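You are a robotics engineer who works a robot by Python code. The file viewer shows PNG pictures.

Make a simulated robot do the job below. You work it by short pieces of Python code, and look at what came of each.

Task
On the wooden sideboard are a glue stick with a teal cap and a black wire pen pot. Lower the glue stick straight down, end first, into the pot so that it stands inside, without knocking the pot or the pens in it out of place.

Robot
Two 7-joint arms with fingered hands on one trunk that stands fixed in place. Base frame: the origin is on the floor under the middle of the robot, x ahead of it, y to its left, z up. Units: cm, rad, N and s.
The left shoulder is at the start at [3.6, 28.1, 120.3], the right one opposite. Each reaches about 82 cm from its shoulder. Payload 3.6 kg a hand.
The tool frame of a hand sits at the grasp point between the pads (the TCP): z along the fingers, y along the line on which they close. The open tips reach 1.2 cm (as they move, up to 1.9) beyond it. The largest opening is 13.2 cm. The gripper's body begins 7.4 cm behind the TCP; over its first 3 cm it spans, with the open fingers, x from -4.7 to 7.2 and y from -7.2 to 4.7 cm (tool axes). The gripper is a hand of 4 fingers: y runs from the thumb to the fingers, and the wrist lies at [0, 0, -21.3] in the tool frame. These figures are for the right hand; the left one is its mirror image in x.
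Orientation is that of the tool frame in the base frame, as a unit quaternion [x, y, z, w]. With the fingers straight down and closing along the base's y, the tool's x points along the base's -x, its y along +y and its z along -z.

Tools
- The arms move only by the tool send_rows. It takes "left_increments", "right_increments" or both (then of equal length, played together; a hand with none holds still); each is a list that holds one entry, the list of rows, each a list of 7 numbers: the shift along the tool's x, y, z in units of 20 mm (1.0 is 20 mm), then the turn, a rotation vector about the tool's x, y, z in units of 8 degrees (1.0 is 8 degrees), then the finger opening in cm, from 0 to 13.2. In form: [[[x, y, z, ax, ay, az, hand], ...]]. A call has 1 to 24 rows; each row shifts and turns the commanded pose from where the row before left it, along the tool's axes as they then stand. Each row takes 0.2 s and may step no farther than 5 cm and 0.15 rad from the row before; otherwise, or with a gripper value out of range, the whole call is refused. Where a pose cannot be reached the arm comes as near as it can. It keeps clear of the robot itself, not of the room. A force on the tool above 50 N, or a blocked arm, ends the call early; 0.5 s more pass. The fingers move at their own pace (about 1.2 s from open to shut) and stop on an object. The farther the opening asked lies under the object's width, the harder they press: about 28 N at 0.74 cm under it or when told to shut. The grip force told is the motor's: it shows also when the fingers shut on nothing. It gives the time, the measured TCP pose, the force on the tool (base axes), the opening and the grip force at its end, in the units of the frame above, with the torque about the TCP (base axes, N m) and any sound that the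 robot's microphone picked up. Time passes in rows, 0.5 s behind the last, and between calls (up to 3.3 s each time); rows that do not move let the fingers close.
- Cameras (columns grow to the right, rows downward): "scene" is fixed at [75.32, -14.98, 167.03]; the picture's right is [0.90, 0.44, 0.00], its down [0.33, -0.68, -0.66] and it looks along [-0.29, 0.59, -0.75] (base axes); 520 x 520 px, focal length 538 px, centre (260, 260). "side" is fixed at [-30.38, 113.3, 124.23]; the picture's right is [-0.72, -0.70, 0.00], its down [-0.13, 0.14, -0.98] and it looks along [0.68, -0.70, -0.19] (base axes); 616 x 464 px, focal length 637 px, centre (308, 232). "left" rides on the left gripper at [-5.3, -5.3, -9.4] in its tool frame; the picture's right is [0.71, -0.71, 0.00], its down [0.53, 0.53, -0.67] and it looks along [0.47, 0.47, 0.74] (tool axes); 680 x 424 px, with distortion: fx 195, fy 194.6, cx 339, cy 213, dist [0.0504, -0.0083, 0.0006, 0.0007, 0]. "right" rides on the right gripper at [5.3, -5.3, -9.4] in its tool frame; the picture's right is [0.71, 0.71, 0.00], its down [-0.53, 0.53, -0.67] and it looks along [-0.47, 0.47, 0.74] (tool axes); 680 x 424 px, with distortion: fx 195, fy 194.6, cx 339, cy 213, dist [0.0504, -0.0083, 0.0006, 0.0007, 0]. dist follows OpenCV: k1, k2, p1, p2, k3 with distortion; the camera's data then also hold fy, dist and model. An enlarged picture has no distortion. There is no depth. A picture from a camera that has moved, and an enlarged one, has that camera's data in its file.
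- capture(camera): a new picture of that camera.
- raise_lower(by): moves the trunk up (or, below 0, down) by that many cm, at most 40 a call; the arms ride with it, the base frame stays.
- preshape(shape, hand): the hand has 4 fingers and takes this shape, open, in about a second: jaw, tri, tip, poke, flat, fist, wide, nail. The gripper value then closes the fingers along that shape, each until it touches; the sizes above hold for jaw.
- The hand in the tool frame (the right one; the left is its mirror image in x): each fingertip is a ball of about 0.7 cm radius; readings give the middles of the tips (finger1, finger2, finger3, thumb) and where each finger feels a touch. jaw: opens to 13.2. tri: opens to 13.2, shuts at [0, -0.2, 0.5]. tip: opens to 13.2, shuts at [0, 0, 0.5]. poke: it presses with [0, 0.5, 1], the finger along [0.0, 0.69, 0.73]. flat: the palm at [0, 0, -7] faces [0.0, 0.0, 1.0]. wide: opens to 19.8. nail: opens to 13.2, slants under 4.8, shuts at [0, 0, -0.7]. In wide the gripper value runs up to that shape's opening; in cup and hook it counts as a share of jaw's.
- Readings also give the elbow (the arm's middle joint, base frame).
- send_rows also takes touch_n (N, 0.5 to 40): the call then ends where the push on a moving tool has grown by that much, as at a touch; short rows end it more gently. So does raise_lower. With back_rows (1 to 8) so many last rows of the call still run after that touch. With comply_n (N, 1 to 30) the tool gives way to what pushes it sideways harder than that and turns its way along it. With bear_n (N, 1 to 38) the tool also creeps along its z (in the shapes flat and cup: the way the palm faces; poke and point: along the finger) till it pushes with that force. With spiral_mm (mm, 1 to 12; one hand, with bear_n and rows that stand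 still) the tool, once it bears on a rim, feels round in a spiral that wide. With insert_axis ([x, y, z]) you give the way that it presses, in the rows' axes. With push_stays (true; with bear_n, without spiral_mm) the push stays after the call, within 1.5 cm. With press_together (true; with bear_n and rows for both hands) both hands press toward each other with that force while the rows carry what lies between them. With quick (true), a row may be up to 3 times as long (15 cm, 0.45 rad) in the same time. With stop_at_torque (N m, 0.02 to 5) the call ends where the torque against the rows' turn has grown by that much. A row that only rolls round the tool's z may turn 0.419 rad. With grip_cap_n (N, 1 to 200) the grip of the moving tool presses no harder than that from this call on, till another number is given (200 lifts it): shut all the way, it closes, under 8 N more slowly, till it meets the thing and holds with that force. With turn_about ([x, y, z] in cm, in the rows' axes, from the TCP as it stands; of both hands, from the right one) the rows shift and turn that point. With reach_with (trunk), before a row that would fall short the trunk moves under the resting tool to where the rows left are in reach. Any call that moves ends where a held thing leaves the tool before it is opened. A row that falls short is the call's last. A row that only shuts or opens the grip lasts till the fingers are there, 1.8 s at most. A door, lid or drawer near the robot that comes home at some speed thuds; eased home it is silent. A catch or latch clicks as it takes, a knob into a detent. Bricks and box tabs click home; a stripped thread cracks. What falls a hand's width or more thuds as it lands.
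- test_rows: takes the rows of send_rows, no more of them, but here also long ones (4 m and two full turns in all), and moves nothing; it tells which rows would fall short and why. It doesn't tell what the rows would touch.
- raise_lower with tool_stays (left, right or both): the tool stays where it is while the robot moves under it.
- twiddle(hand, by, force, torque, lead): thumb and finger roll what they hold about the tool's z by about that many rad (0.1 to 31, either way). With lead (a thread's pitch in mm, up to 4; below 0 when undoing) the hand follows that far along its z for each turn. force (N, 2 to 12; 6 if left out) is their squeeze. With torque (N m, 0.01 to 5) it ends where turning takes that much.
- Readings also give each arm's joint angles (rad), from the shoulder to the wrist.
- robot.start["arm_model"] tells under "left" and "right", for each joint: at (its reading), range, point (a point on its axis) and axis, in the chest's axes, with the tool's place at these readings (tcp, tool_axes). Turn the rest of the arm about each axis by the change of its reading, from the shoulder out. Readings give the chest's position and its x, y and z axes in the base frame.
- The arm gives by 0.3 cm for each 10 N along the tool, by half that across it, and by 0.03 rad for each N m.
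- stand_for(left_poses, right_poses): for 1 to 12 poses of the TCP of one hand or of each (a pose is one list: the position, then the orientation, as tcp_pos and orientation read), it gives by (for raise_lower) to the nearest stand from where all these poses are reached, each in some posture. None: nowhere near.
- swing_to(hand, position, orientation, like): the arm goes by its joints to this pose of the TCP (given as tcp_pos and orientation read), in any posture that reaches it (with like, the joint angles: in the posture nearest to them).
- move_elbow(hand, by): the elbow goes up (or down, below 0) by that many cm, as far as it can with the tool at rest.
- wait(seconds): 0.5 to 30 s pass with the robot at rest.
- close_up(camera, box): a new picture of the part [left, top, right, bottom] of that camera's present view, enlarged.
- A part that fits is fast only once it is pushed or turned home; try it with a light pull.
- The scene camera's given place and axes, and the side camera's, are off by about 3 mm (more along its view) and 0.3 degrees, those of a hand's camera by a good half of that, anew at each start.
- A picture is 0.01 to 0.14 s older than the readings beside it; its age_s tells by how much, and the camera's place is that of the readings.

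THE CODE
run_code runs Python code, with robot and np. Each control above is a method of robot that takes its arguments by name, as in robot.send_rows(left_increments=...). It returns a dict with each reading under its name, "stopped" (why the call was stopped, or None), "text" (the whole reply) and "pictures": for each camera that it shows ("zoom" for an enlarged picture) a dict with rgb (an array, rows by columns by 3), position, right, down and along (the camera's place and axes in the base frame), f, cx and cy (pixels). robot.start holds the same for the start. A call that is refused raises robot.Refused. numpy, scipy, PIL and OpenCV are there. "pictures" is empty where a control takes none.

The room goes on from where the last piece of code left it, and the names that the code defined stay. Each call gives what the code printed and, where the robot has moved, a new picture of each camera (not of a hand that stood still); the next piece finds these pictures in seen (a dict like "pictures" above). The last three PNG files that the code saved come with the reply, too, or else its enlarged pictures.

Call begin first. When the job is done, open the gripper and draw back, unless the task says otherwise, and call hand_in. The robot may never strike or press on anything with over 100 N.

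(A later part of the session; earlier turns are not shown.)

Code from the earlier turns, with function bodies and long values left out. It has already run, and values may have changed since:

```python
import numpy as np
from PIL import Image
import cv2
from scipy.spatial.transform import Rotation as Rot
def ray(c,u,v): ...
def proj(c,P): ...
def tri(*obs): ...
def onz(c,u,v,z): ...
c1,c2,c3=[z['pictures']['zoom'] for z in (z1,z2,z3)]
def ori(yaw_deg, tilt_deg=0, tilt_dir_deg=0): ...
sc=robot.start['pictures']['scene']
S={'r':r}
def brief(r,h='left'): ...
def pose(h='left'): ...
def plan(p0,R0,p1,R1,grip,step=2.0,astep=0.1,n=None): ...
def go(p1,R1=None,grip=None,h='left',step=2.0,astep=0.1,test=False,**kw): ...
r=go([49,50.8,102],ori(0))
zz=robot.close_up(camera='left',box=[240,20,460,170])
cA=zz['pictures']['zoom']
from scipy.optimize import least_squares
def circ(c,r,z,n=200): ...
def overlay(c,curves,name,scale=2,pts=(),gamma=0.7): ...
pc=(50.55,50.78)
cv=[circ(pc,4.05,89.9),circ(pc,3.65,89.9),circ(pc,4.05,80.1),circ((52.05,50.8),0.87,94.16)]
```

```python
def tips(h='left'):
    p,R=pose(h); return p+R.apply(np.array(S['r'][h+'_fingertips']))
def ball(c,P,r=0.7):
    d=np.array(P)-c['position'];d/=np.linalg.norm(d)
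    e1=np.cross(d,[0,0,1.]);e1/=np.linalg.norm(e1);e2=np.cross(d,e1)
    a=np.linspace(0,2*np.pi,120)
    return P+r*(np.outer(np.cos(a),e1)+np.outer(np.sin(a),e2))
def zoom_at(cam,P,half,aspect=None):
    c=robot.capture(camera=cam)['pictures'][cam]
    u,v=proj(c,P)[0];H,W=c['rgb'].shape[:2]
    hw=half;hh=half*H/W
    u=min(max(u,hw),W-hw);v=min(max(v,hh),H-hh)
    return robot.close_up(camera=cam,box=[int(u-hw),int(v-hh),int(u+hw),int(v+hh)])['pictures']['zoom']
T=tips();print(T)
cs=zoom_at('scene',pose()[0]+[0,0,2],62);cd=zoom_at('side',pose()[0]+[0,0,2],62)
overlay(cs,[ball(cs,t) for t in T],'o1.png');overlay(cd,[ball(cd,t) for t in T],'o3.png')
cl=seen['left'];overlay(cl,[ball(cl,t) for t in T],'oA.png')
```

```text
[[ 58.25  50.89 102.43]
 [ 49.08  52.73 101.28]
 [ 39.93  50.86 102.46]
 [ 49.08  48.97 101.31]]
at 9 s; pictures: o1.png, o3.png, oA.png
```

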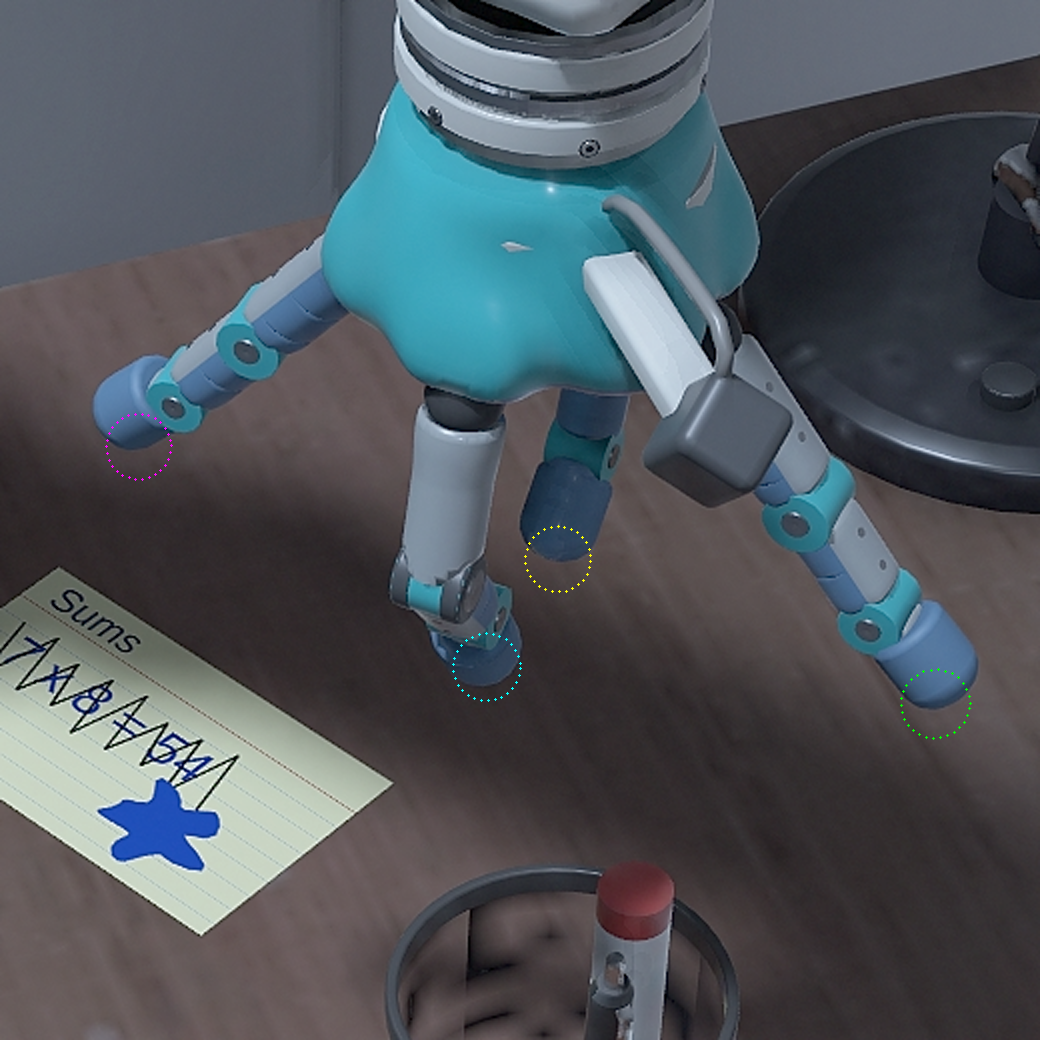

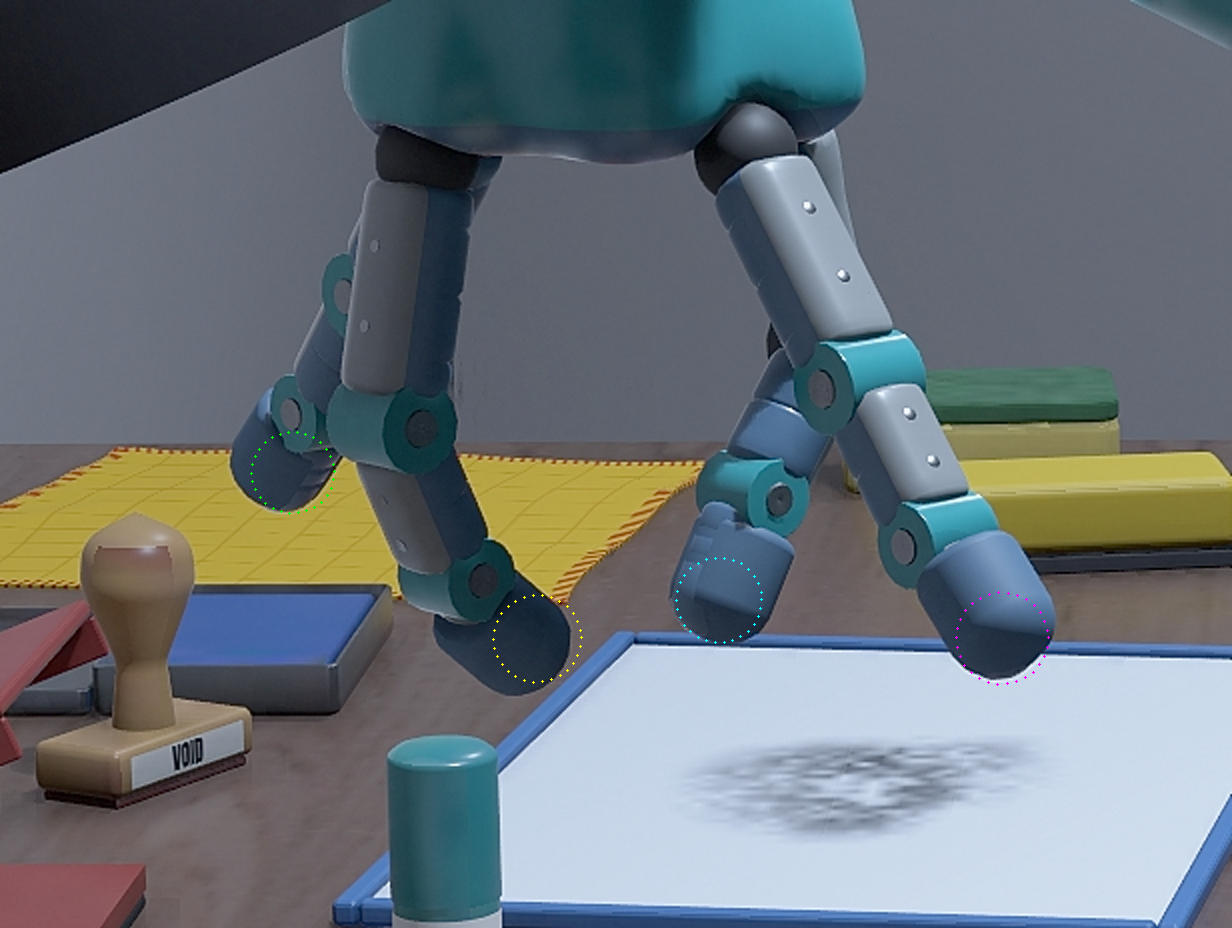

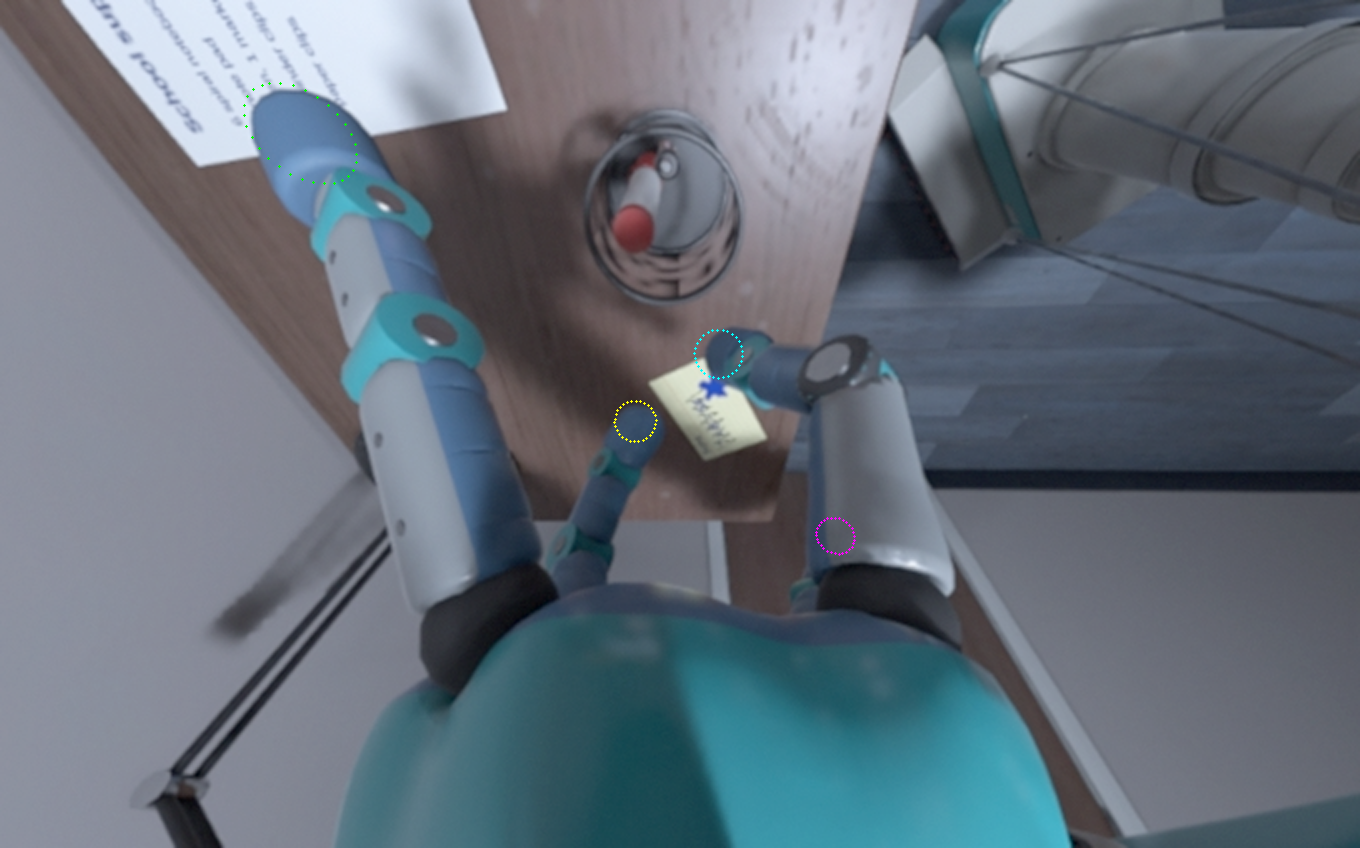

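```python
r=go([47,33,104],ori(20))
r=robot.preshape(shape='jaw',hand='left'); S['r']=r; S['grip']=8
t=go([62,30.5,102],ori(45,72),test=True)
```

```text
{'stopped': None, 't': 11.0, 'left_tcp_pos': [47.06, 32.98, 104.05], 'left_orientation': [-0.176, 0.984, 0.002, 0.001], 'left_contact_force': [-0.2, -0.3, -0.8], 'left_wrist_torque': [0.03, 0.0, 0.02], 'left_grip_width': 2.38, 'left_grip_force': 0.2, 'left_shape': 'tip', 'left_fingertips': [[-9.2, 0.02, -0.66], [-0.03, 1.86, 0.51], [9.12, -0.01, -0.65], [-0.03, -1.9, 0.48]], 'left_joint angles': [1.491, 1.26, -1.019, 1.686, -1.367, 1.819, -0.424], 'left_elbow': [25.38, 50.73, 118.07], "left joints allow a turn about the tool's z of": [2.618, -3.491], 'trunk travel left (down, up)': [-37.5, 30.1], 'chest position': [1.1, -0.07, 110.13]}
   ["left joints allow a turn about the tool's z of: [2.618, -3.491]"]
every row is in reach
left fingertips at the last pose, as now bent (base frame): [[64.0, 35.8, 106.9], [61.0, 35.6, 97.1], [60.8, 25.3, 96.9], [64.0, 25.4, 106.7]]
at 12 s; pictures: scene, left, side
```

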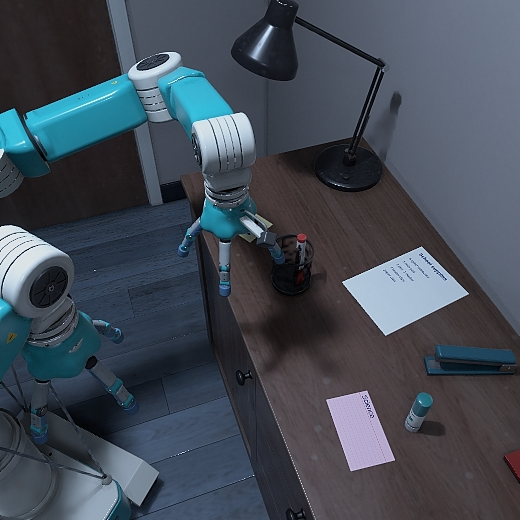

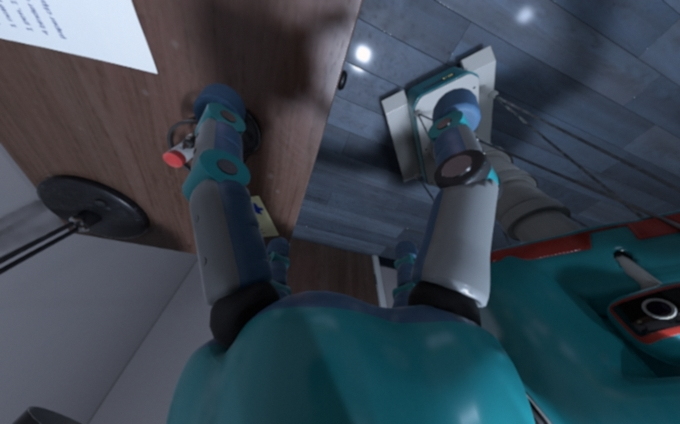

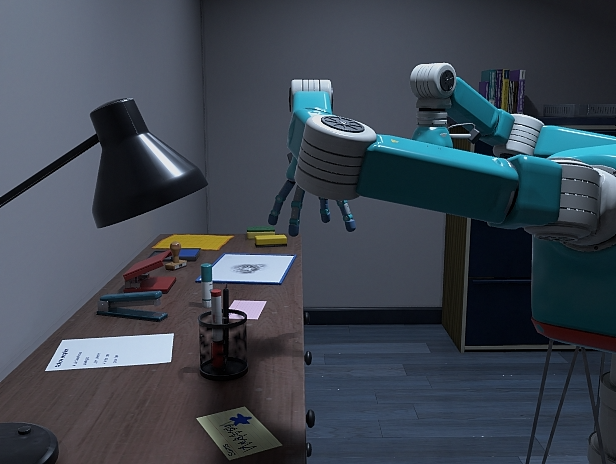

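```python
r=go([68,30.5,100],ori(45,75),grip=7)
go([82,30.4,86.8],ori(45,78),test=True)
for tl in (70,75,80,85):
    print(tl,robot.stand_for(left_poses=[[81.9,30.4,87]+list(ori(45,tl).as_quat())])['text'])
```

```text
{'stopped': None, 't': 15.2, 'left_tcp_pos': [67.27, 30.58, 100.26], 'left_orientation': [-0.3, 0.747, -0.229, 0.547], 'left_contact_force': [-0.3, -0.5, 0.0], 'left_wrist_torque': [0.0, -0.01, 0.01], 'left_grip_width': 6.97, 'left_grip_force': 0.0, 'left_shape': 'jaw', 'left_fingertips': [[-4.1, 0.02, 0.54], [-0.01, 4.08, 0.42], [4.13, -0.04, 0.46], [0.05, -4.16, 0.49]], 'left_joint angles': [0.984, 1.059, -0.84, 1.778, -2.862, 0.915, 0.393], 'left_elbow': [25.64, 50.83, 104.18], 'left hand out of reach, approached as far as the arm can': 'row 14 (row 14: joint 5 at its end (1 is at the shoulder); short by 0.6 cm and 0.035 rad)', "left joints allow a turn about the tool's z of": [3.316, -2.967], 'trunk travel left (down, up)': [-37.5, 30.1], 'chest position': [1.12, -0.05, 109.85]}
   ['left hand out of reach, approached as far as the arm can: row 14 (row 14: joint 5 at its end (1 is at the shoulder); short by 0.6 cm and 0.035 rad)', "left joints allow a turn about the tool's z of: [3.316, -2.967]"]
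left hand would fall short: row 1, 2, 3, 4, 5, 6, 7, 8, 9, 10 (row 1: joint 5 at its end (1 is at the shoulder); short by 1.6 cm and 0.017 rad; another posture of the arm reaches the last pose; with reach_with the robot looks for a place from which the rows are in reach)
left fingertips at the last pose, as now bent (base frame): [[83.1, 33.4, 89.4], [81.9, 33.4, 83.7], [81.9, 27.6, 83.7], [83.1, 27.5, 89.4]]
70 by: -30.0
75 by: -30.0
80 by: -30.0
85 by: -30.0
at 15 s; pictures: scene, left, side
```

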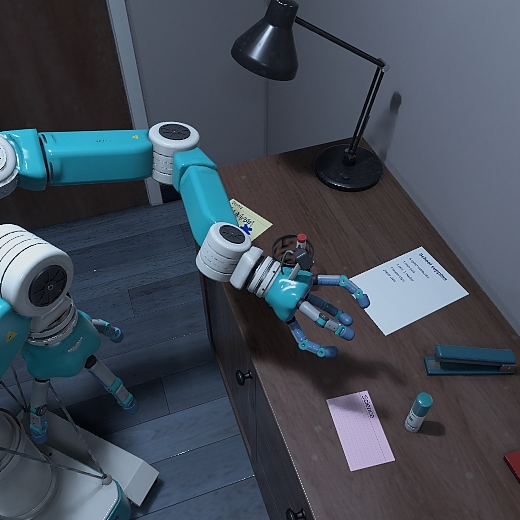

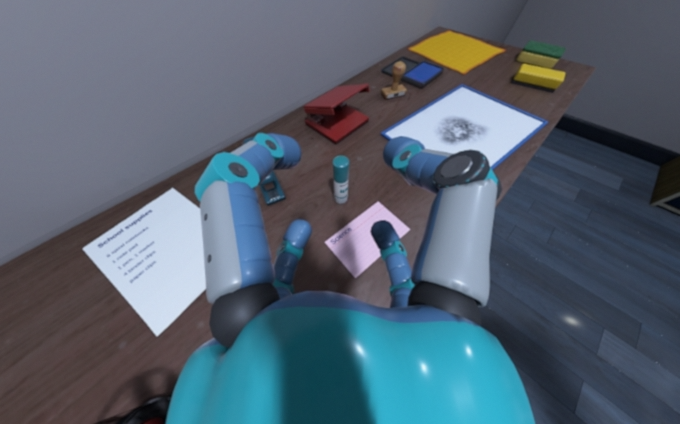

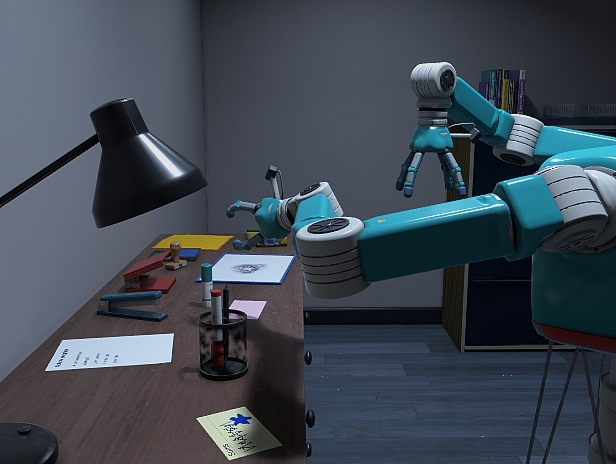

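```python
M=robot.start['arm_model']['left']
at=np.array(M['at']);PT=np.array(M['point']);AX=np.array(M['axis']);AX/=np.linalg.norm(AX,axis=1)[:,None];RG=np.array(M['range'])
def fk(q,chest):
    cp,cR=chest
    R=np.eye(3);t=np.zeros(3);pts=[]
    for i in range(7):
        pts.append(R@PT[i]+t)
        Ri=Rot.from_rotvec(AX[i]*(q[i]-at[i])).as_matrix()
        t=t+R@(PT[i]-Ri@PT[i]);R=R@Ri
    p=R@np.array(M['tcp'])+t
    Rt=R@np.array(M['tool_axes']).T
    return cp+cR@p,Rot.from_matrix(cR@Rt),np.array([cp+cR@x for x in pts])
def chest_now():
    r=S['r'];return np.array(r['chest position']),np.array(r['chest axes']).T
q=np.array(S['r']['left_joint angles'])
p,R,pts=fk(q,chest_now());print(p,R.as_quat(),pts)
def ik(p,R,chest,q0,ez):
    def f(q):
        a,b,pts=fk(q,chest)
        return np.r_[a-p,30*(b.inv()*R).as_rotvec(),0.05*(pts[3][2]-ez)]
    s=least_squares(f,q0);a,b,pts=fk(s.x,chest)
    return s.x,pts,np.linalg.norm(s.fun[:6])
def ori2(az,tilt): return Rot.from_euler('z',az,degrees=True)*ori(45,tilt)
for cz,cx,pit in ((100,2.0,0.085),(90,3,0.12)):
    ch=(np.array([cx,0,cz]),Rot.from_euler('y',pit).as_matrix())
    for name,p,az in (('grasp',[81.9,30.4,87],0),('pre',[73,30.4,89],0),('set',[59,35,87],0),('set',[59,35,87],-15)):
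        for ez in (92,98):
            x,pts,e=ik(np.array(p),ori2(az,72),ch,q,ez)
            print(cz,name,az,x,pts[3],round(e,2))
zz=robot.close_up(camera='left',box=[290,140,400,220]);cB=zz['pictures']['zoom']
```

```text
[ 67.16  30.58 100.36] [-0.3   0.75 -0.23  0.55] [[  3.04  21.4  109.9 ]
 [  4.74  27.94 110.68]
 [ 10.31  35.2  108.71]
 [ 25.63  50.41 104.31]
 [ 33.9   45.42 104.69]
 [ 46.84  30.85 106.7 ]
 [ 52.09  30.79 105.06]]
100 grasp 0 [ 1.18  0.63 -0.7   0.92 -2.8   0.56 -0.03] [33.91 38.54 92.  ] 0.0
100 grasp 0 [ 1.39  0.76 -1.3   0.93 -2.75  0.46  0.48] [34.68 39.95 98.  ] 0.0
100 pre 0 [ 1.03  0.9  -0.77  1.53 -2.86  0.84  0.25] [29.16 46.79 92.  ] 0.0
100 pre 0 [ 1.24  1.03 -1.14  1.54 -2.86  0.77  0.56] [29.81 47.88 98.  ] 0.0
100 set 0 [ 0.63  1.22 -0.59  2.1  -2.94  0.95  0.44] [18.24 55.37 92.  ] 0.0
100 set 0 [ 0.87  1.38 -0.94  2.11 -3.01  0.92  0.72] [19.36 56.03 98.  ] 0.0
100 set -15 [ 0.5   1.26 -0.44  2.01 -2.64  0.58  0.08] [15.54 56.5  92.  ] 0.0
100 set -15 [ 0.71  1.44 -0.78  2.02 -2.87  0.5   0.49] [16.46 57.28 98.  ] 0.0
90 grasp 0 [ 1.51  0.87 -1.16  1.07 -2.5   0.62  0.2 ] [35.09 41.8  92.  ] 0.0
90 grasp 0 [ 1.77  0.9  -1.72  1.07 -2.44  0.46  0.58] [34.95 40.66 98.  ] 0.0
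90 pre 0 [ 1.39  1.11 -1.02  1.6  -2.6   0.89  0.34] [30.49 48.55 92.  ] 0.0
90 pre 0 [ 1.67  1.18 -1.45  1.61 -2.59  0.77  0.61] [29.99 48.12 98.  ] 0.0
90 set 0 [ 0.99  1.48 -0.73  2.18 -2.65  1.    0.51] [19.49 56.55 92.  ] 0.0
90 set 0 [ 1.44  1.59 -1.3   2.2  -2.72  0.9   0.75] [19.18 55.87 98.  ] 0.0
90 set -15 [ 0.8   1.55 -0.56  2.08 -2.4   0.6   0.19] [16.42 57.72 92.  ] 0.0
90 set -15 [ 1.32  1.69 -1.22  2.11 -2.62  0.47  0.54] [16.22 56.96 98.  ] 0.0
at 15 s; pictures: 085_zoom.png
```

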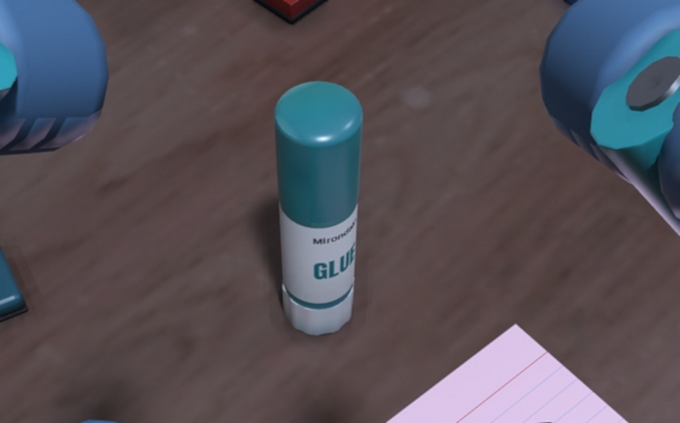

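```python
print('glue top',onz(cB,319,113,89.8),'bot',onz(cB,318,312,80.3))
r=robot.raise_lower(by=-10,tool_stays='left');brief(r)
if not r['stopped']:
    r=robot.raise_lower(by=-9,tool_stays='left');brief(r)
print(r['chest axes'],r['right_tcp_pos'],r['right_elbow'])
```

```text
glue top [81.54 30.13 89.8 ] bot [81.59 30.15 80.3 ]
{'stopped': None, 't': 17.4, 'left_tcp_pos': [67.29, 30.54, 100.28], 'left_orientation': [-0.299, 0.747, -0.228, 0.548], 'left_contact_force': [0.2, 0.1, -0.5], 'left_wrist_torque': [0.02, -0.01, 0.03], 'left_grip_width': 6.97, 'left_grip_force': 0.1, 'left_shape': 'jaw', 'left_fingertips': [[-4.1, 0.02, 0.54], [-0.01, 4.08, 0.42], [4.13, -0.04, 0.46], [0.05, -4.16, 0.49]], 'left_joint angles': [1.204, 1.169, -0.77, 1.843, -2.611, 1.04, 0.276], 'left_elbow': [27.62, 51.34, 99.62], 'trunk travel left (down, up)': [-27.5, 40.1], 'chest position': [2.49, -0.07, 100.03]}
{'stopped': None, 't': 19.5, 'left_tcp_pos': [67.28, 30.59, 100.28], 'left_orientation': [-0.299, 0.747, -0.228, 0.548], 'left_contact_force': [-0.6, 0.6, 0.8], 'left_wrist_torque': [0.03, 0.0, -0.03], 'left_grip_width': 6.97, 'left_grip_force': 0.0, 'left_shape': 'jaw', 'left_fingertips': [[-4.1, 0.02, 0.54], [-0.01, 4.08, 0.42], [4.13, -0.04, 0.46], [0.05, -4.16, 0.49]], 'left_joint angles': [1.443, 1.236, -0.682, 1.834, -2.405, 1.173, 0.147], 'left_elbow': [29.59, 51.26, 94.81], 'trunk travel left (down, up)': [-18.5, 49.1], 'chest position': [4.4, 0.01, 91.05]}
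[[0.9792, -0.0001, -0.2029], [0.0, 1.0, -0.0001], [0.2029, 0.0001, 0.9792]] [41.73, 3.8, 88.74] [39.21, -21.99, 97.94]
at 19 s; pictures: scene, right, side
```

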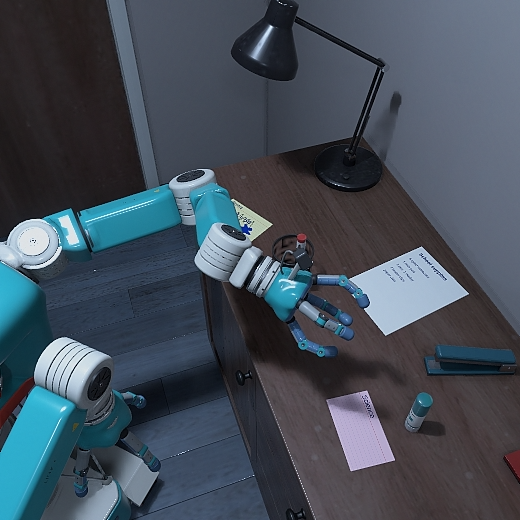

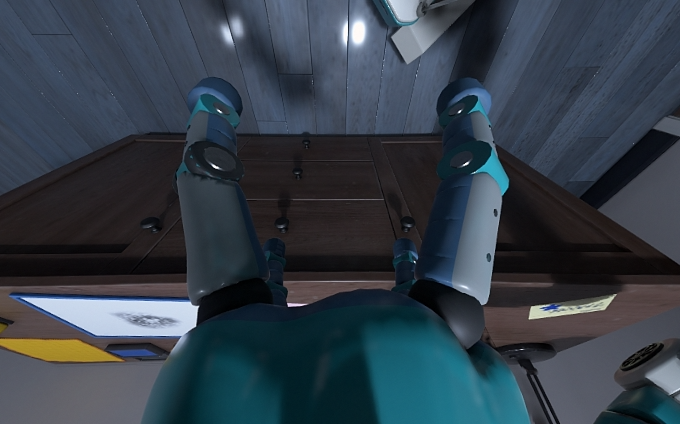

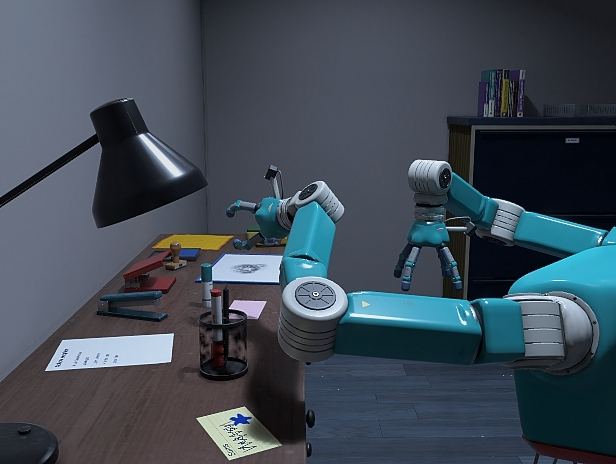

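```python
r=robot.move_elbow(hand='left',by=5);brief(r)
r=go([74,30.15,93],ori2(0,78),grip=7)
go([81.2,30.15,86.5],ori2(0,80),test=True)
```

```text
{'stopped': None, 't': 20.6, 'left_tcp_pos': [67.25, 30.59, 100.29], 'left_orientation': [-0.299, 0.747, -0.228, 0.548], 'left_contact_force': [0.7, -0.5, -0.5], 'left_wrist_torque': [0.01, 0.01, -0.02], 'left_grip_width': 6.97, 'left_grip_force': 0.1, 'left_shape': 'jaw', 'left_fingertips': [[-4.1, 0.02, 0.54], [-0.01, 4.08, 0.42], [4.13, -0.04, 0.46], [0.05, -4.16, 0.49]], 'left_joint angles': [1.688, 1.36, -1.019, 1.841, -2.335, 1.051, 0.291], 'left_elbow': [27.82, 51.27, 99.16], 'trunk travel left (down, up)': [-18.5, 49.1], 'chest position': [4.49, 0.1, 90.4]}
{'stopped': None, 't': 22.2, 'left_tcp_pos': [74.03, 30.16, 92.89], 'left_orientation': [-0.298, 0.718, -0.243, 0.58], 'left_contact_force': [0.2, 1.1, 0.3], 'left_wrist_torque': [0.0, 0.01, -0.02], 'left_grip_width': 6.97, 'left_grip_force': 0.2, 'left_shape': 'jaw', 'left_fingertips': [[-4.1, 0.02, 0.54], [-0.01, 4.08, 0.42], [4.13, -0.04, 0.46], [0.05, -4.16, 0.49]], 'left_joint angles': [1.517, 1.182, -1.042, 1.66, -2.684, 0.881, 0.436], 'left_elbow': [31.75, 49.27, 93.55], "left joints allow a turn about the tool's z of": [4.363, -3.316], 'trunk travel left (down, up)': [-18.5, 49.1], 'chest position': [4.51, 0.11, 90.4]}
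   ["left joints allow a turn about the tool's z of: [4.363, -3.316]"]
left hand would fall short: row 5 (row 5: joint 5 at its end (1 is at the shoulder); short by 1.0 cm and 0.0 rad; another posture of the arm reaches the last pose; with reach_with the robot looks for a place from which the rows are in reach)
left fingertips at the last pose, as now bent (base frame): [[82.1, 33.1, 89.2], [81.1, 33.1, 83.5], [81.1, 27.3, 83.5], [82.2, 27.2, 89.3]]
at 22 s; pictures: scene, left, side
```

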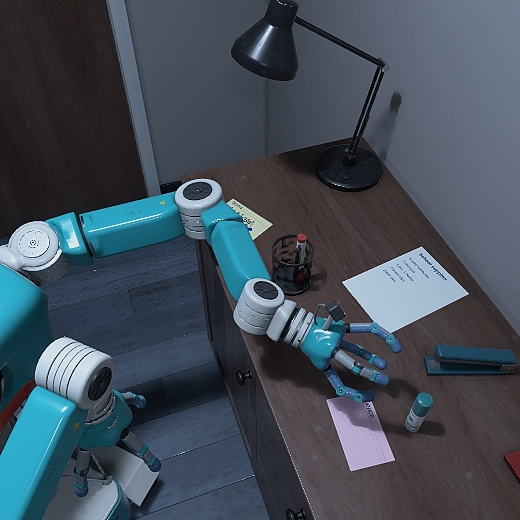

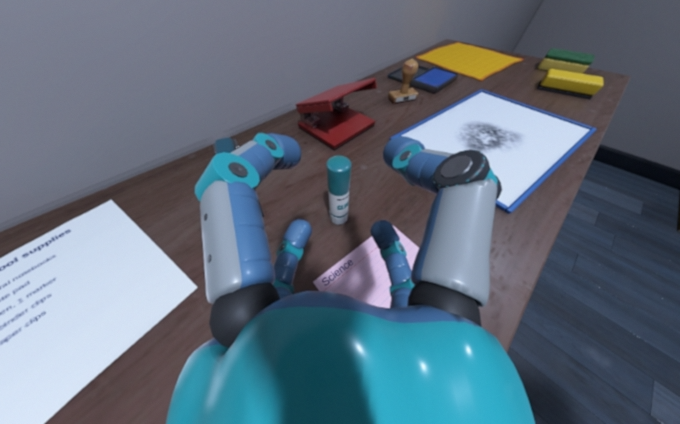

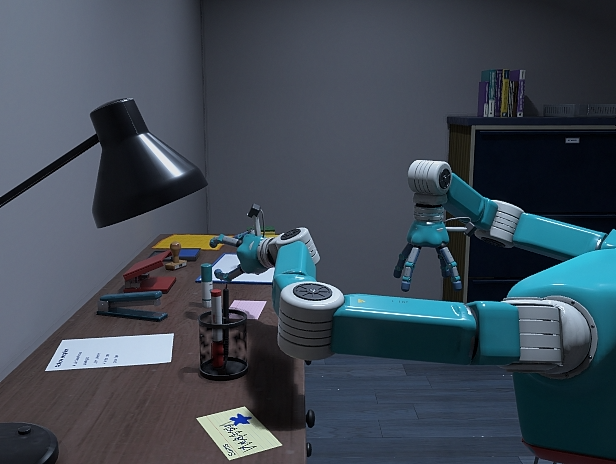

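```python
cC=robot.close_up(camera='left',box=[280,150,400,230])['pictures']['zoom']
def cyl(c,r,z0,z1): return [circ(c,r,z0),circ(c,r,z1)]
overlay(cC,cyl((81.57,30.14),1.22,80.3,89.6),'oA.png')
q=np.array(S['r']['left_joint angles'])
for az in (0,-8,-15):
    for tl in (74,78):
        for ez in (90,93):
            x,pts,e=ik(np.array([81.1,30.15,86.5]),ori2(az,tl),chest_now(),q,ez); print(az,tl,x,pts[3],round(e,2))
go([81.1,30.2,86.5],ori2(-8,77),test=True)
```

```text
0 74 [ 1.48  0.95 -1.04  1.26 -2.67  0.71  0.28] [35.42 44.17 90.  ] 0.0
0 74 [ 1.6   0.99 -1.27  1.26 -2.65  0.65  0.45] [35.37 44.27 93.  ] 0.0
0 78 [ 1.48  0.97 -1.09  1.28 -2.81  0.67  0.44] [35.18 44.55 90.  ] 0.0
0 78 [ 1.61  1.   -1.33  1.29 -2.82  0.63  0.63] [35.22 44.51 93.  ] 0.0
-8 74 [ 1.46  0.99 -1.02  1.23 -2.47  0.54  0.06] [34.72 45.26 90.  ] 0.0
-8 74 [ 1.59  1.03 -1.26  1.23 -2.49  0.47  0.26] [34.66 45.36 93.  ] 0.0
-8 78 [ 1.46  1.   -1.08  1.25 -2.65  0.48  0.27] [34.44 45.67 90.  ] 0.0
-8 78 [ 1.59  1.04 -1.32  1.26 -2.73  0.43  0.51] [34.48 45.62 93.  ] 0.0
-15 74 [ 1.45  1.   -1.01  1.18 -2.16  0.42 -0.27] [34.38 45.75 90.  ] 0.0
-15 74 [ 1.58  1.05 -1.26  1.18 -2.18  0.32 -0.08] [34.32 45.85 93.  ] 0.0
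-15 78 [ 1.45  1.02 -1.06  1.2  -2.35  0.33 -0.06] [34.08 46.18 90.  ] 0.0
-15 78 [ 1.58  1.06 -1.32  1.2  -2.49  0.25  0.26] [34.12 46.13 93.  ] 0.0
every row is in reach
left fingertips at the last pose, as now bent (base frame): [[82.5, 33.0, 89.2], [81.2, 33.2, 83.5], [80.5, 27.4, 83.5], [81.8, 27.2, 89.2]]
at 22 s; pictures: scene, side, oA.png
```

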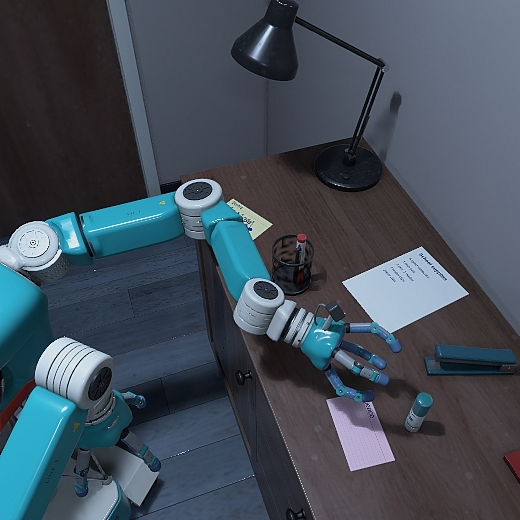

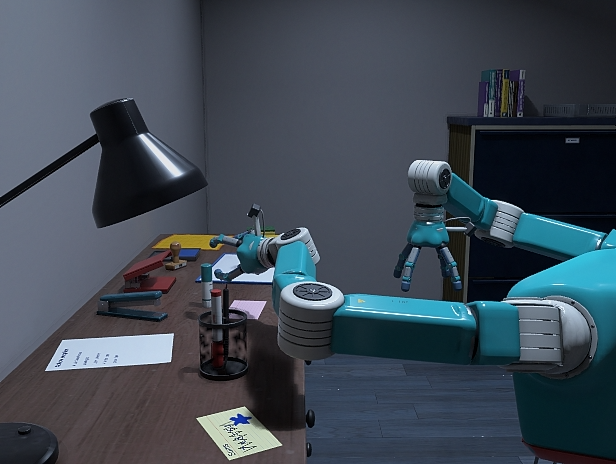

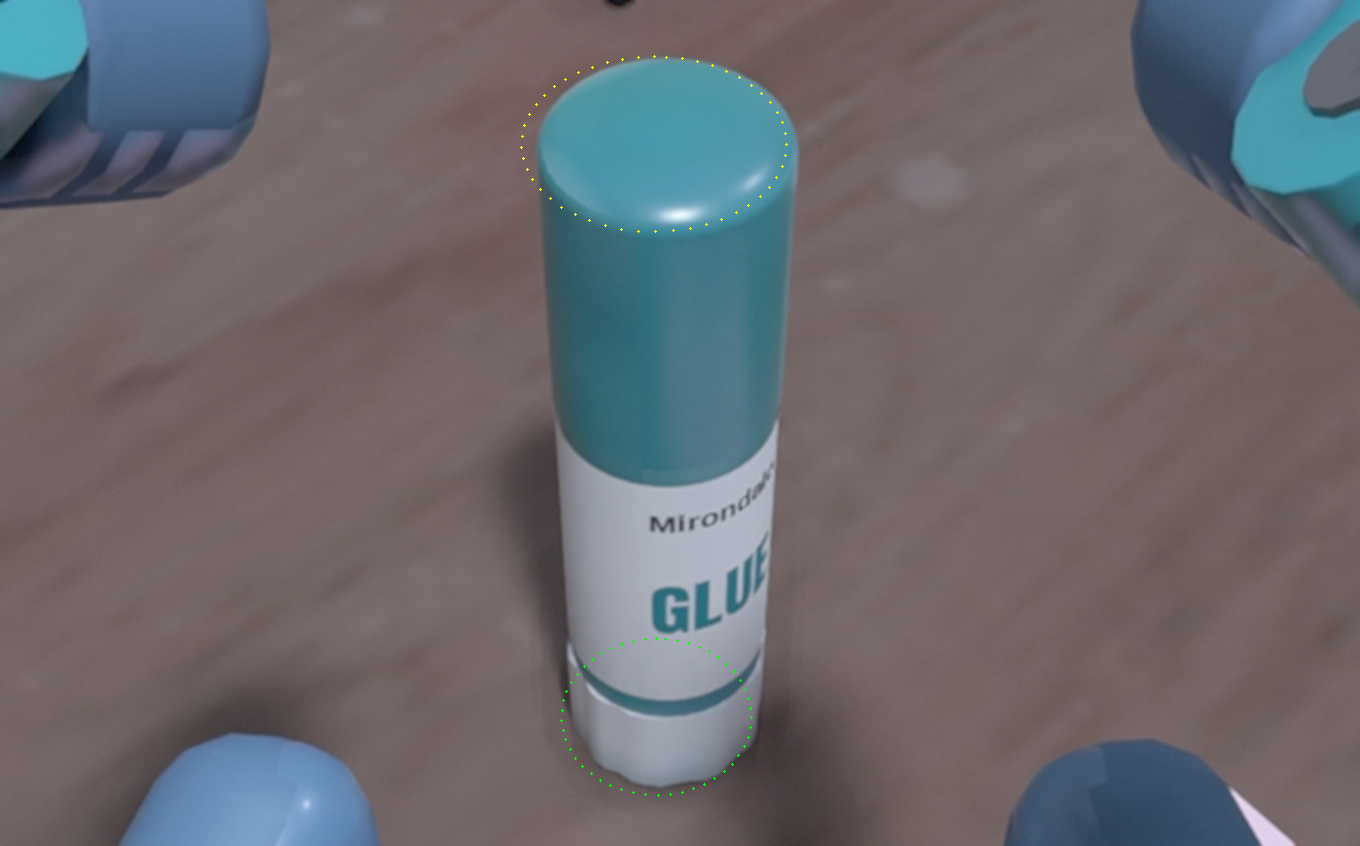

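```python
def chest_at(z):
    zs=[91.05,100.03,109.86,119.76]
    return np.array([np.interp(z,zs,[4.4,2.49,1.1,0.36]),0,z]),Rot.from_euler('y',np.interp(z,zs,[0.204,0.118,0.049,0.0155])).as_matrix()
POT=np.vstack([circ((50.7,50.15),4.1,90,40),circ((50.7,50.15),4.1,85,40),circ((52.2,50.1),0.9,94.2,10),circ((52.8,47.6),0.5,94.7,10)])
def segd(a,b,P):
    t=np.clip((P-a)@(b-a)/((b-a)@(b-a)),0,1);return np.linalg.norm(P-(a+np.outer(t,b-a)),axis=1).min()
def clr(pts):
    return round(min(segd(pts[4],pts[5],POT)-4.5,segd(pts[3],pts[4],POT)-4.5,np.linalg.norm(POT-pts[3],axis=1).min()-7,np.linalg.norm(POT-pts[5],axis=1).min()-6.5),1)
print('now',clr(fk(q,chest_now())[2]))
for cz in (91,95,98):
  for az in (0,-6):
    for tl in (68,74):
        for ez in (90,94,98):
            x,pts,e=ik(np.array([81.1,30.1,86.5]),ori2(az,tl),chest_at(cz),q,ez); print(cz,az,tl,x,pts[3],round(e,2),clr(pts))
```

```text
now 4.9
91 0 68 [ 1.46  0.9  -0.93  1.2  -2.52  0.79  0.06] [35.86 43.04 90.  ] 0.0 2.6
91 0 68 [ 1.62  0.97 -1.25  1.2  -2.44  0.69  0.25] [35.67 43.44 94.  ] 0.0 3.6
91 0 68 [ 1.79  0.99 -1.59  1.2  -2.39  0.58  0.46] [35.56 42.74 98.  ] 0.0 5.6
91 0 74 [ 1.46  0.93 -1.02  1.25 -2.68  0.7   0.27] [35.32 43.95 90.  ] 0.0 2.3
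91 0 74 [ 1.62  0.99 -1.33  1.25 -2.67  0.63  0.5 ] [35.31 44.03 94.  ] 0.0 3.2
91 0 74 [ 1.8   1.   -1.66  1.26 -2.68  0.56  0.76] [35.37 43.06 98.  ] 0.0 5.3
91 -6 68 [ 1.45  0.93 -0.91  1.18 -2.37  0.69 -0.11] [35.37 43.87 90.  ] 0.0 1.7
91 -6 68 [ 1.6   1.   -1.24  1.19 -2.3   0.57  0.08] [35.17 44.26 94.  ] 0.0 2.8
91 -6 68 [ 1.79  1.02 -1.6   1.19 -2.27  0.45  0.3 ] [35.08 43.55 98.  ] 0.0 4.5
91 -6 74 [ 1.44  0.96 -1.    1.23 -2.55  0.58  0.12] [34.78 44.81 90.  ] 0.0 1.4
91 -6 74 [ 1.6   1.02 -1.32  1.24 -2.57  0.49  0.38] [34.76 44.9  94.  ] 0.0 2.3
91 -6 74 [ 1.79  1.03 -1.67  1.24 -2.66  0.41  0.71] [34.86 43.91 98.  ] 0.0 4.4
95 0 68 [ 1.31  0.78 -0.77  1.13 -2.63  0.76 -0.02] [35.15 41.54 90.  ] 0.0 3.8
95 0 68 [ 1.45  0.88 -1.1   1.14 -2.55  0.67  0.2 ] [35.23 42.55 94.  ] 0.0 4.0
95 0 68 [ 1.61  0.92 -1.43  1.14 -2.5   0.58  0.43] [35.38 42.38 98.  ] 0.0 5.8
95 0 74 [ 1.3   0.82 -0.87  1.17 -2.79  0.66  0.2 ] [34.61 42.56 90.  ] 0.0 3.4
95 0 74 [ 1.44  0.9  -1.19  1.18 -2.77  0.61  0.46] [34.87 43.2  94.  ] 0.0 3.6
95 0 74 [ 1.61  0.94 -1.52  1.18 -2.78  0.55  0.74] [35.2  42.72 98.  ] 0.0 5.3
95 -6 68 [ 1.3   0.81 -0.75  1.11 -2.47  0.67 -0.21] [34.74 42.33 90.  ] 0.0 2.8
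95 -6 68 [ 1.43  0.9  -1.08  1.12 -2.4   0.56  0.02] [34.78 43.36 94.  ] 0.0 3.2
95 -6 68 [ 1.6   0.95 -1.43  1.12 -2.37  0.45  0.26] [34.93 43.19 98.  ] 0.0 4.7
95 -6 74 [ 1.29  0.85 -0.85  1.16 -2.63  0.55  0.02] [34.14 43.4  90.  ] 0.0 2.4
95 -6 74 [ 1.43  0.93 -1.17  1.16 -2.66  0.47  0.32] [34.37 44.05 94.  ] 0.0 2.7
95 -6 74 [ 1.6   0.97 -1.52  1.17 -2.75  0.4   0.67] [34.71 43.57 98.  ] 0.0 4.4
98 0 68 [ 1.21  0.68 -0.63  1.06 -2.72  0.73 -0.12] [34.45 39.79 90.  ] 0.0 5.1
98 0 68 [ 1.33  0.79 -0.98  1.07 -2.63  0.65  0.13] [34.72 41.42 94.  ] 0.0 4.7
98 0 68 [ 1.48  0.86 -1.32  1.07 -2.58  0.56  0.39] [35.06 41.68 98.  ] 0.0 6.1
98 0 74 [ 1.2   0.72 -0.74  1.1  -2.86  0.62  0.11] [33.91 40.97 90.  ] 0.0 4.6
98 0 74 [ 1.33  0.82 -1.08  1.11 -2.85  0.57  0.41] [34.36 42.14 94.  ] 0.0 4.3
98 0 74 [ 1.49  0.87 -1.42  1.11 -2.86  0.53  0.71] [34.88 42.05 98.  ] 0.0 5.6
98 -6 68 [ 1.19  0.7  -0.6   1.04 -2.54  0.65 -0.32] [34.12 40.53 90.  ] 0.0 4.1
98 -6 68 [ 1.32  0.82 -0.96  1.05 -2.46  0.54 -0.07] [34.32 42.21 94.  ] 0.0 3.8
98 -6 68 [ 1.47  0.88 -1.32  1.05 -2.43  0.44  0.21] [34.65 42.48 98.  ] 0.0 5.0
98 -6 74 [ 1.18  0.75 -0.72  1.08 -2.67  0.52 -0.09] [33.51 41.76 90.  ] 0.0 3.5
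98 -6 74 [ 1.31  0.85 -1.06  1.09 -2.71  0.44  0.25] [33.91 42.97 94.  ] 0.0 3.3
98 -6 74 [ 1.47  0.9  -1.41  1.09 -2.82  0.38  0.64] [34.43 42.9  98.  ] 0.0 4.6
at 22 s; pictures: none, as the robot has not moved
```

```python
def cl(): 
    print('clearance',clr(fk(np.array(S['r']['left_joint angles']),chest_now())[2]))
r=robot.move_elbow(hand='left',by=7);brief(r);cl()
r=go([77.5,30.05,88.5],ori2(0,73),grip=7,step=1.5);cl()
```

```text
{'stopped': None, 't': 23.6, 'left_tcp_pos': [74.08, 30.26, 92.86], 'left_orientation': [-0.298, 0.719, -0.242, 0.58], 'left_contact_force': [-0.8, -0.8, 0.4], 'left_wrist_torque': [0.0, 0.0, 0.03], 'left_grip_width': 6.97, 'left_grip_force': 0.1, 'left_shape': 'jaw', 'left_fingertips': [[-4.1, 0.02, 0.54], [-0.01, 4.08, 0.42], [4.13, -0.04, 0.46], [0.05, -4.16, 0.49]], 'left_joint angles': [1.824, 1.237, -1.532, 1.66, -2.719, 0.771, 0.752], 'left_elbow': [30.83, 48.26, 100.59], 'trunk travel left (down, up)': [-18.5, 49.1], 'chest position': [4.39, 0.08, 90.97]}
clearance 7.9
{'stopped': None, 't': 24.9, 'left_tcp_pos': [77.27, 30.18, 88.63], 'left_orientation': [-0.309, 0.743, -0.227, 0.549], 'left_contact_force': [-0.9, 0.1, 0.2], 'left_wrist_torque': [-0.01, -0.02, -0.01], 'left_grip_width': 6.97, 'left_grip_force': 0.1, 'left_shape': 'jaw', 'left_fingertips': [[-4.1, 0.02, 0.54], [-0.01, 4.08, 0.42], [4.13, -0.04, 0.46], [0.05, -4.16, 0.49]], 'left_joint angles': [1.841, 1.133, -1.616, 1.477, -2.615, 0.675, 0.702], 'left_elbow': [32.97, 45.9, 99.38], "left joints allow a turn about the tool's z of": [4.538, -3.316], 'trunk travel left (down, up)': [-18.5, 49.1], 'chest position': [4.51, 0.01, 90.49]}
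   ["left joints allow a turn about the tool's z of: [4.538, -3.316]"]
clearance 6.3
at 25 s; pictures: scene, left, side
```

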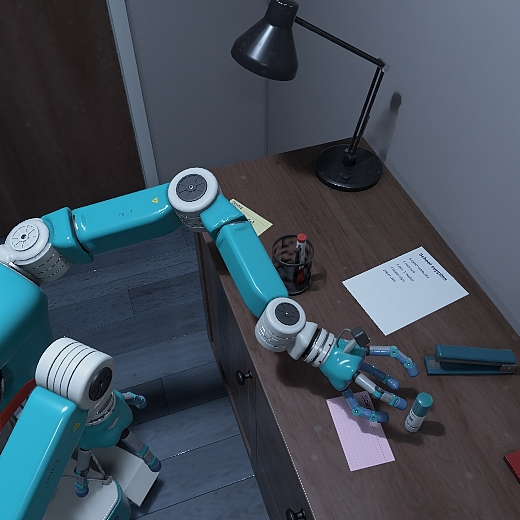

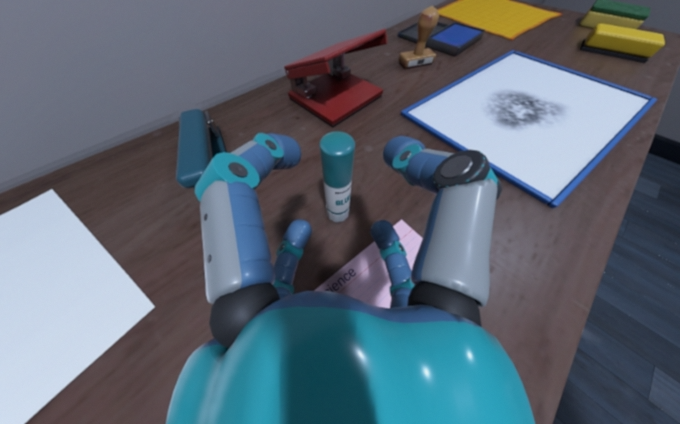

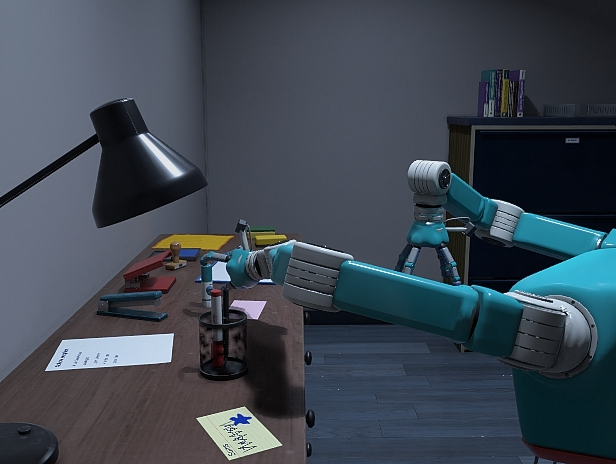

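```python
r=go([81.12,30.07,86.4],ori2(0,76),grip=7,step=1.0);cl()
print(tips())
cD=robot.close_up(camera='left',box=[255,110,425,280])['pictures']['zoom']
overlay(cD,cyl((81.6,30.07),1.2,80.3,89.6)+[ball(cD,t) for t in tips()],'oA.png')
cs=zoom_at('scene',[80,30,86],50)
Image.fromarray(cs['rgb']).save('o1.png')
```

```text
{'stopped': None, 't': 26.3, 'left_tcp_pos': [81.19, 29.83, 86.26], 'left_orientation': [-0.301, 0.73, -0.234, 0.567], 'left_contact_force': [-0.3, -0.6, -0.6], 'left_wrist_torque': [-0.01, 0.0, -0.03], 'left_grip_width': 6.97, 'left_grip_force': 0.1, 'left_shape': 'jaw', 'left_fingertips': [[-4.1, 0.02, 0.54], [-0.01, 4.08, 0.42], [4.13, -0.04, 0.46], [0.05, -4.16, 0.49]], 'left_joint angles': [1.752, 1.011, -1.571, 1.271, -2.74, 0.586, 0.745], 'left_elbow': [35.43, 43.53, 96.47], "left joints allow a turn about the tool's z of": [4.189, -3.142], 'trunk travel left (down, up)': [-18.5, 49.1], 'chest position': [4.52, 0.02, 90.49]}
   ["left joints allow a turn about the tool's z of: [4.189, -3.142]"]
clearance 4.3
[[82.43 32.73 88.93]
 [80.89 32.73 83.38]
 [80.92 26.89 83.34]
 [82.38 26.84 88.95]]
at 26 s; pictures: scene, left, side, oA.png, o1.png
```

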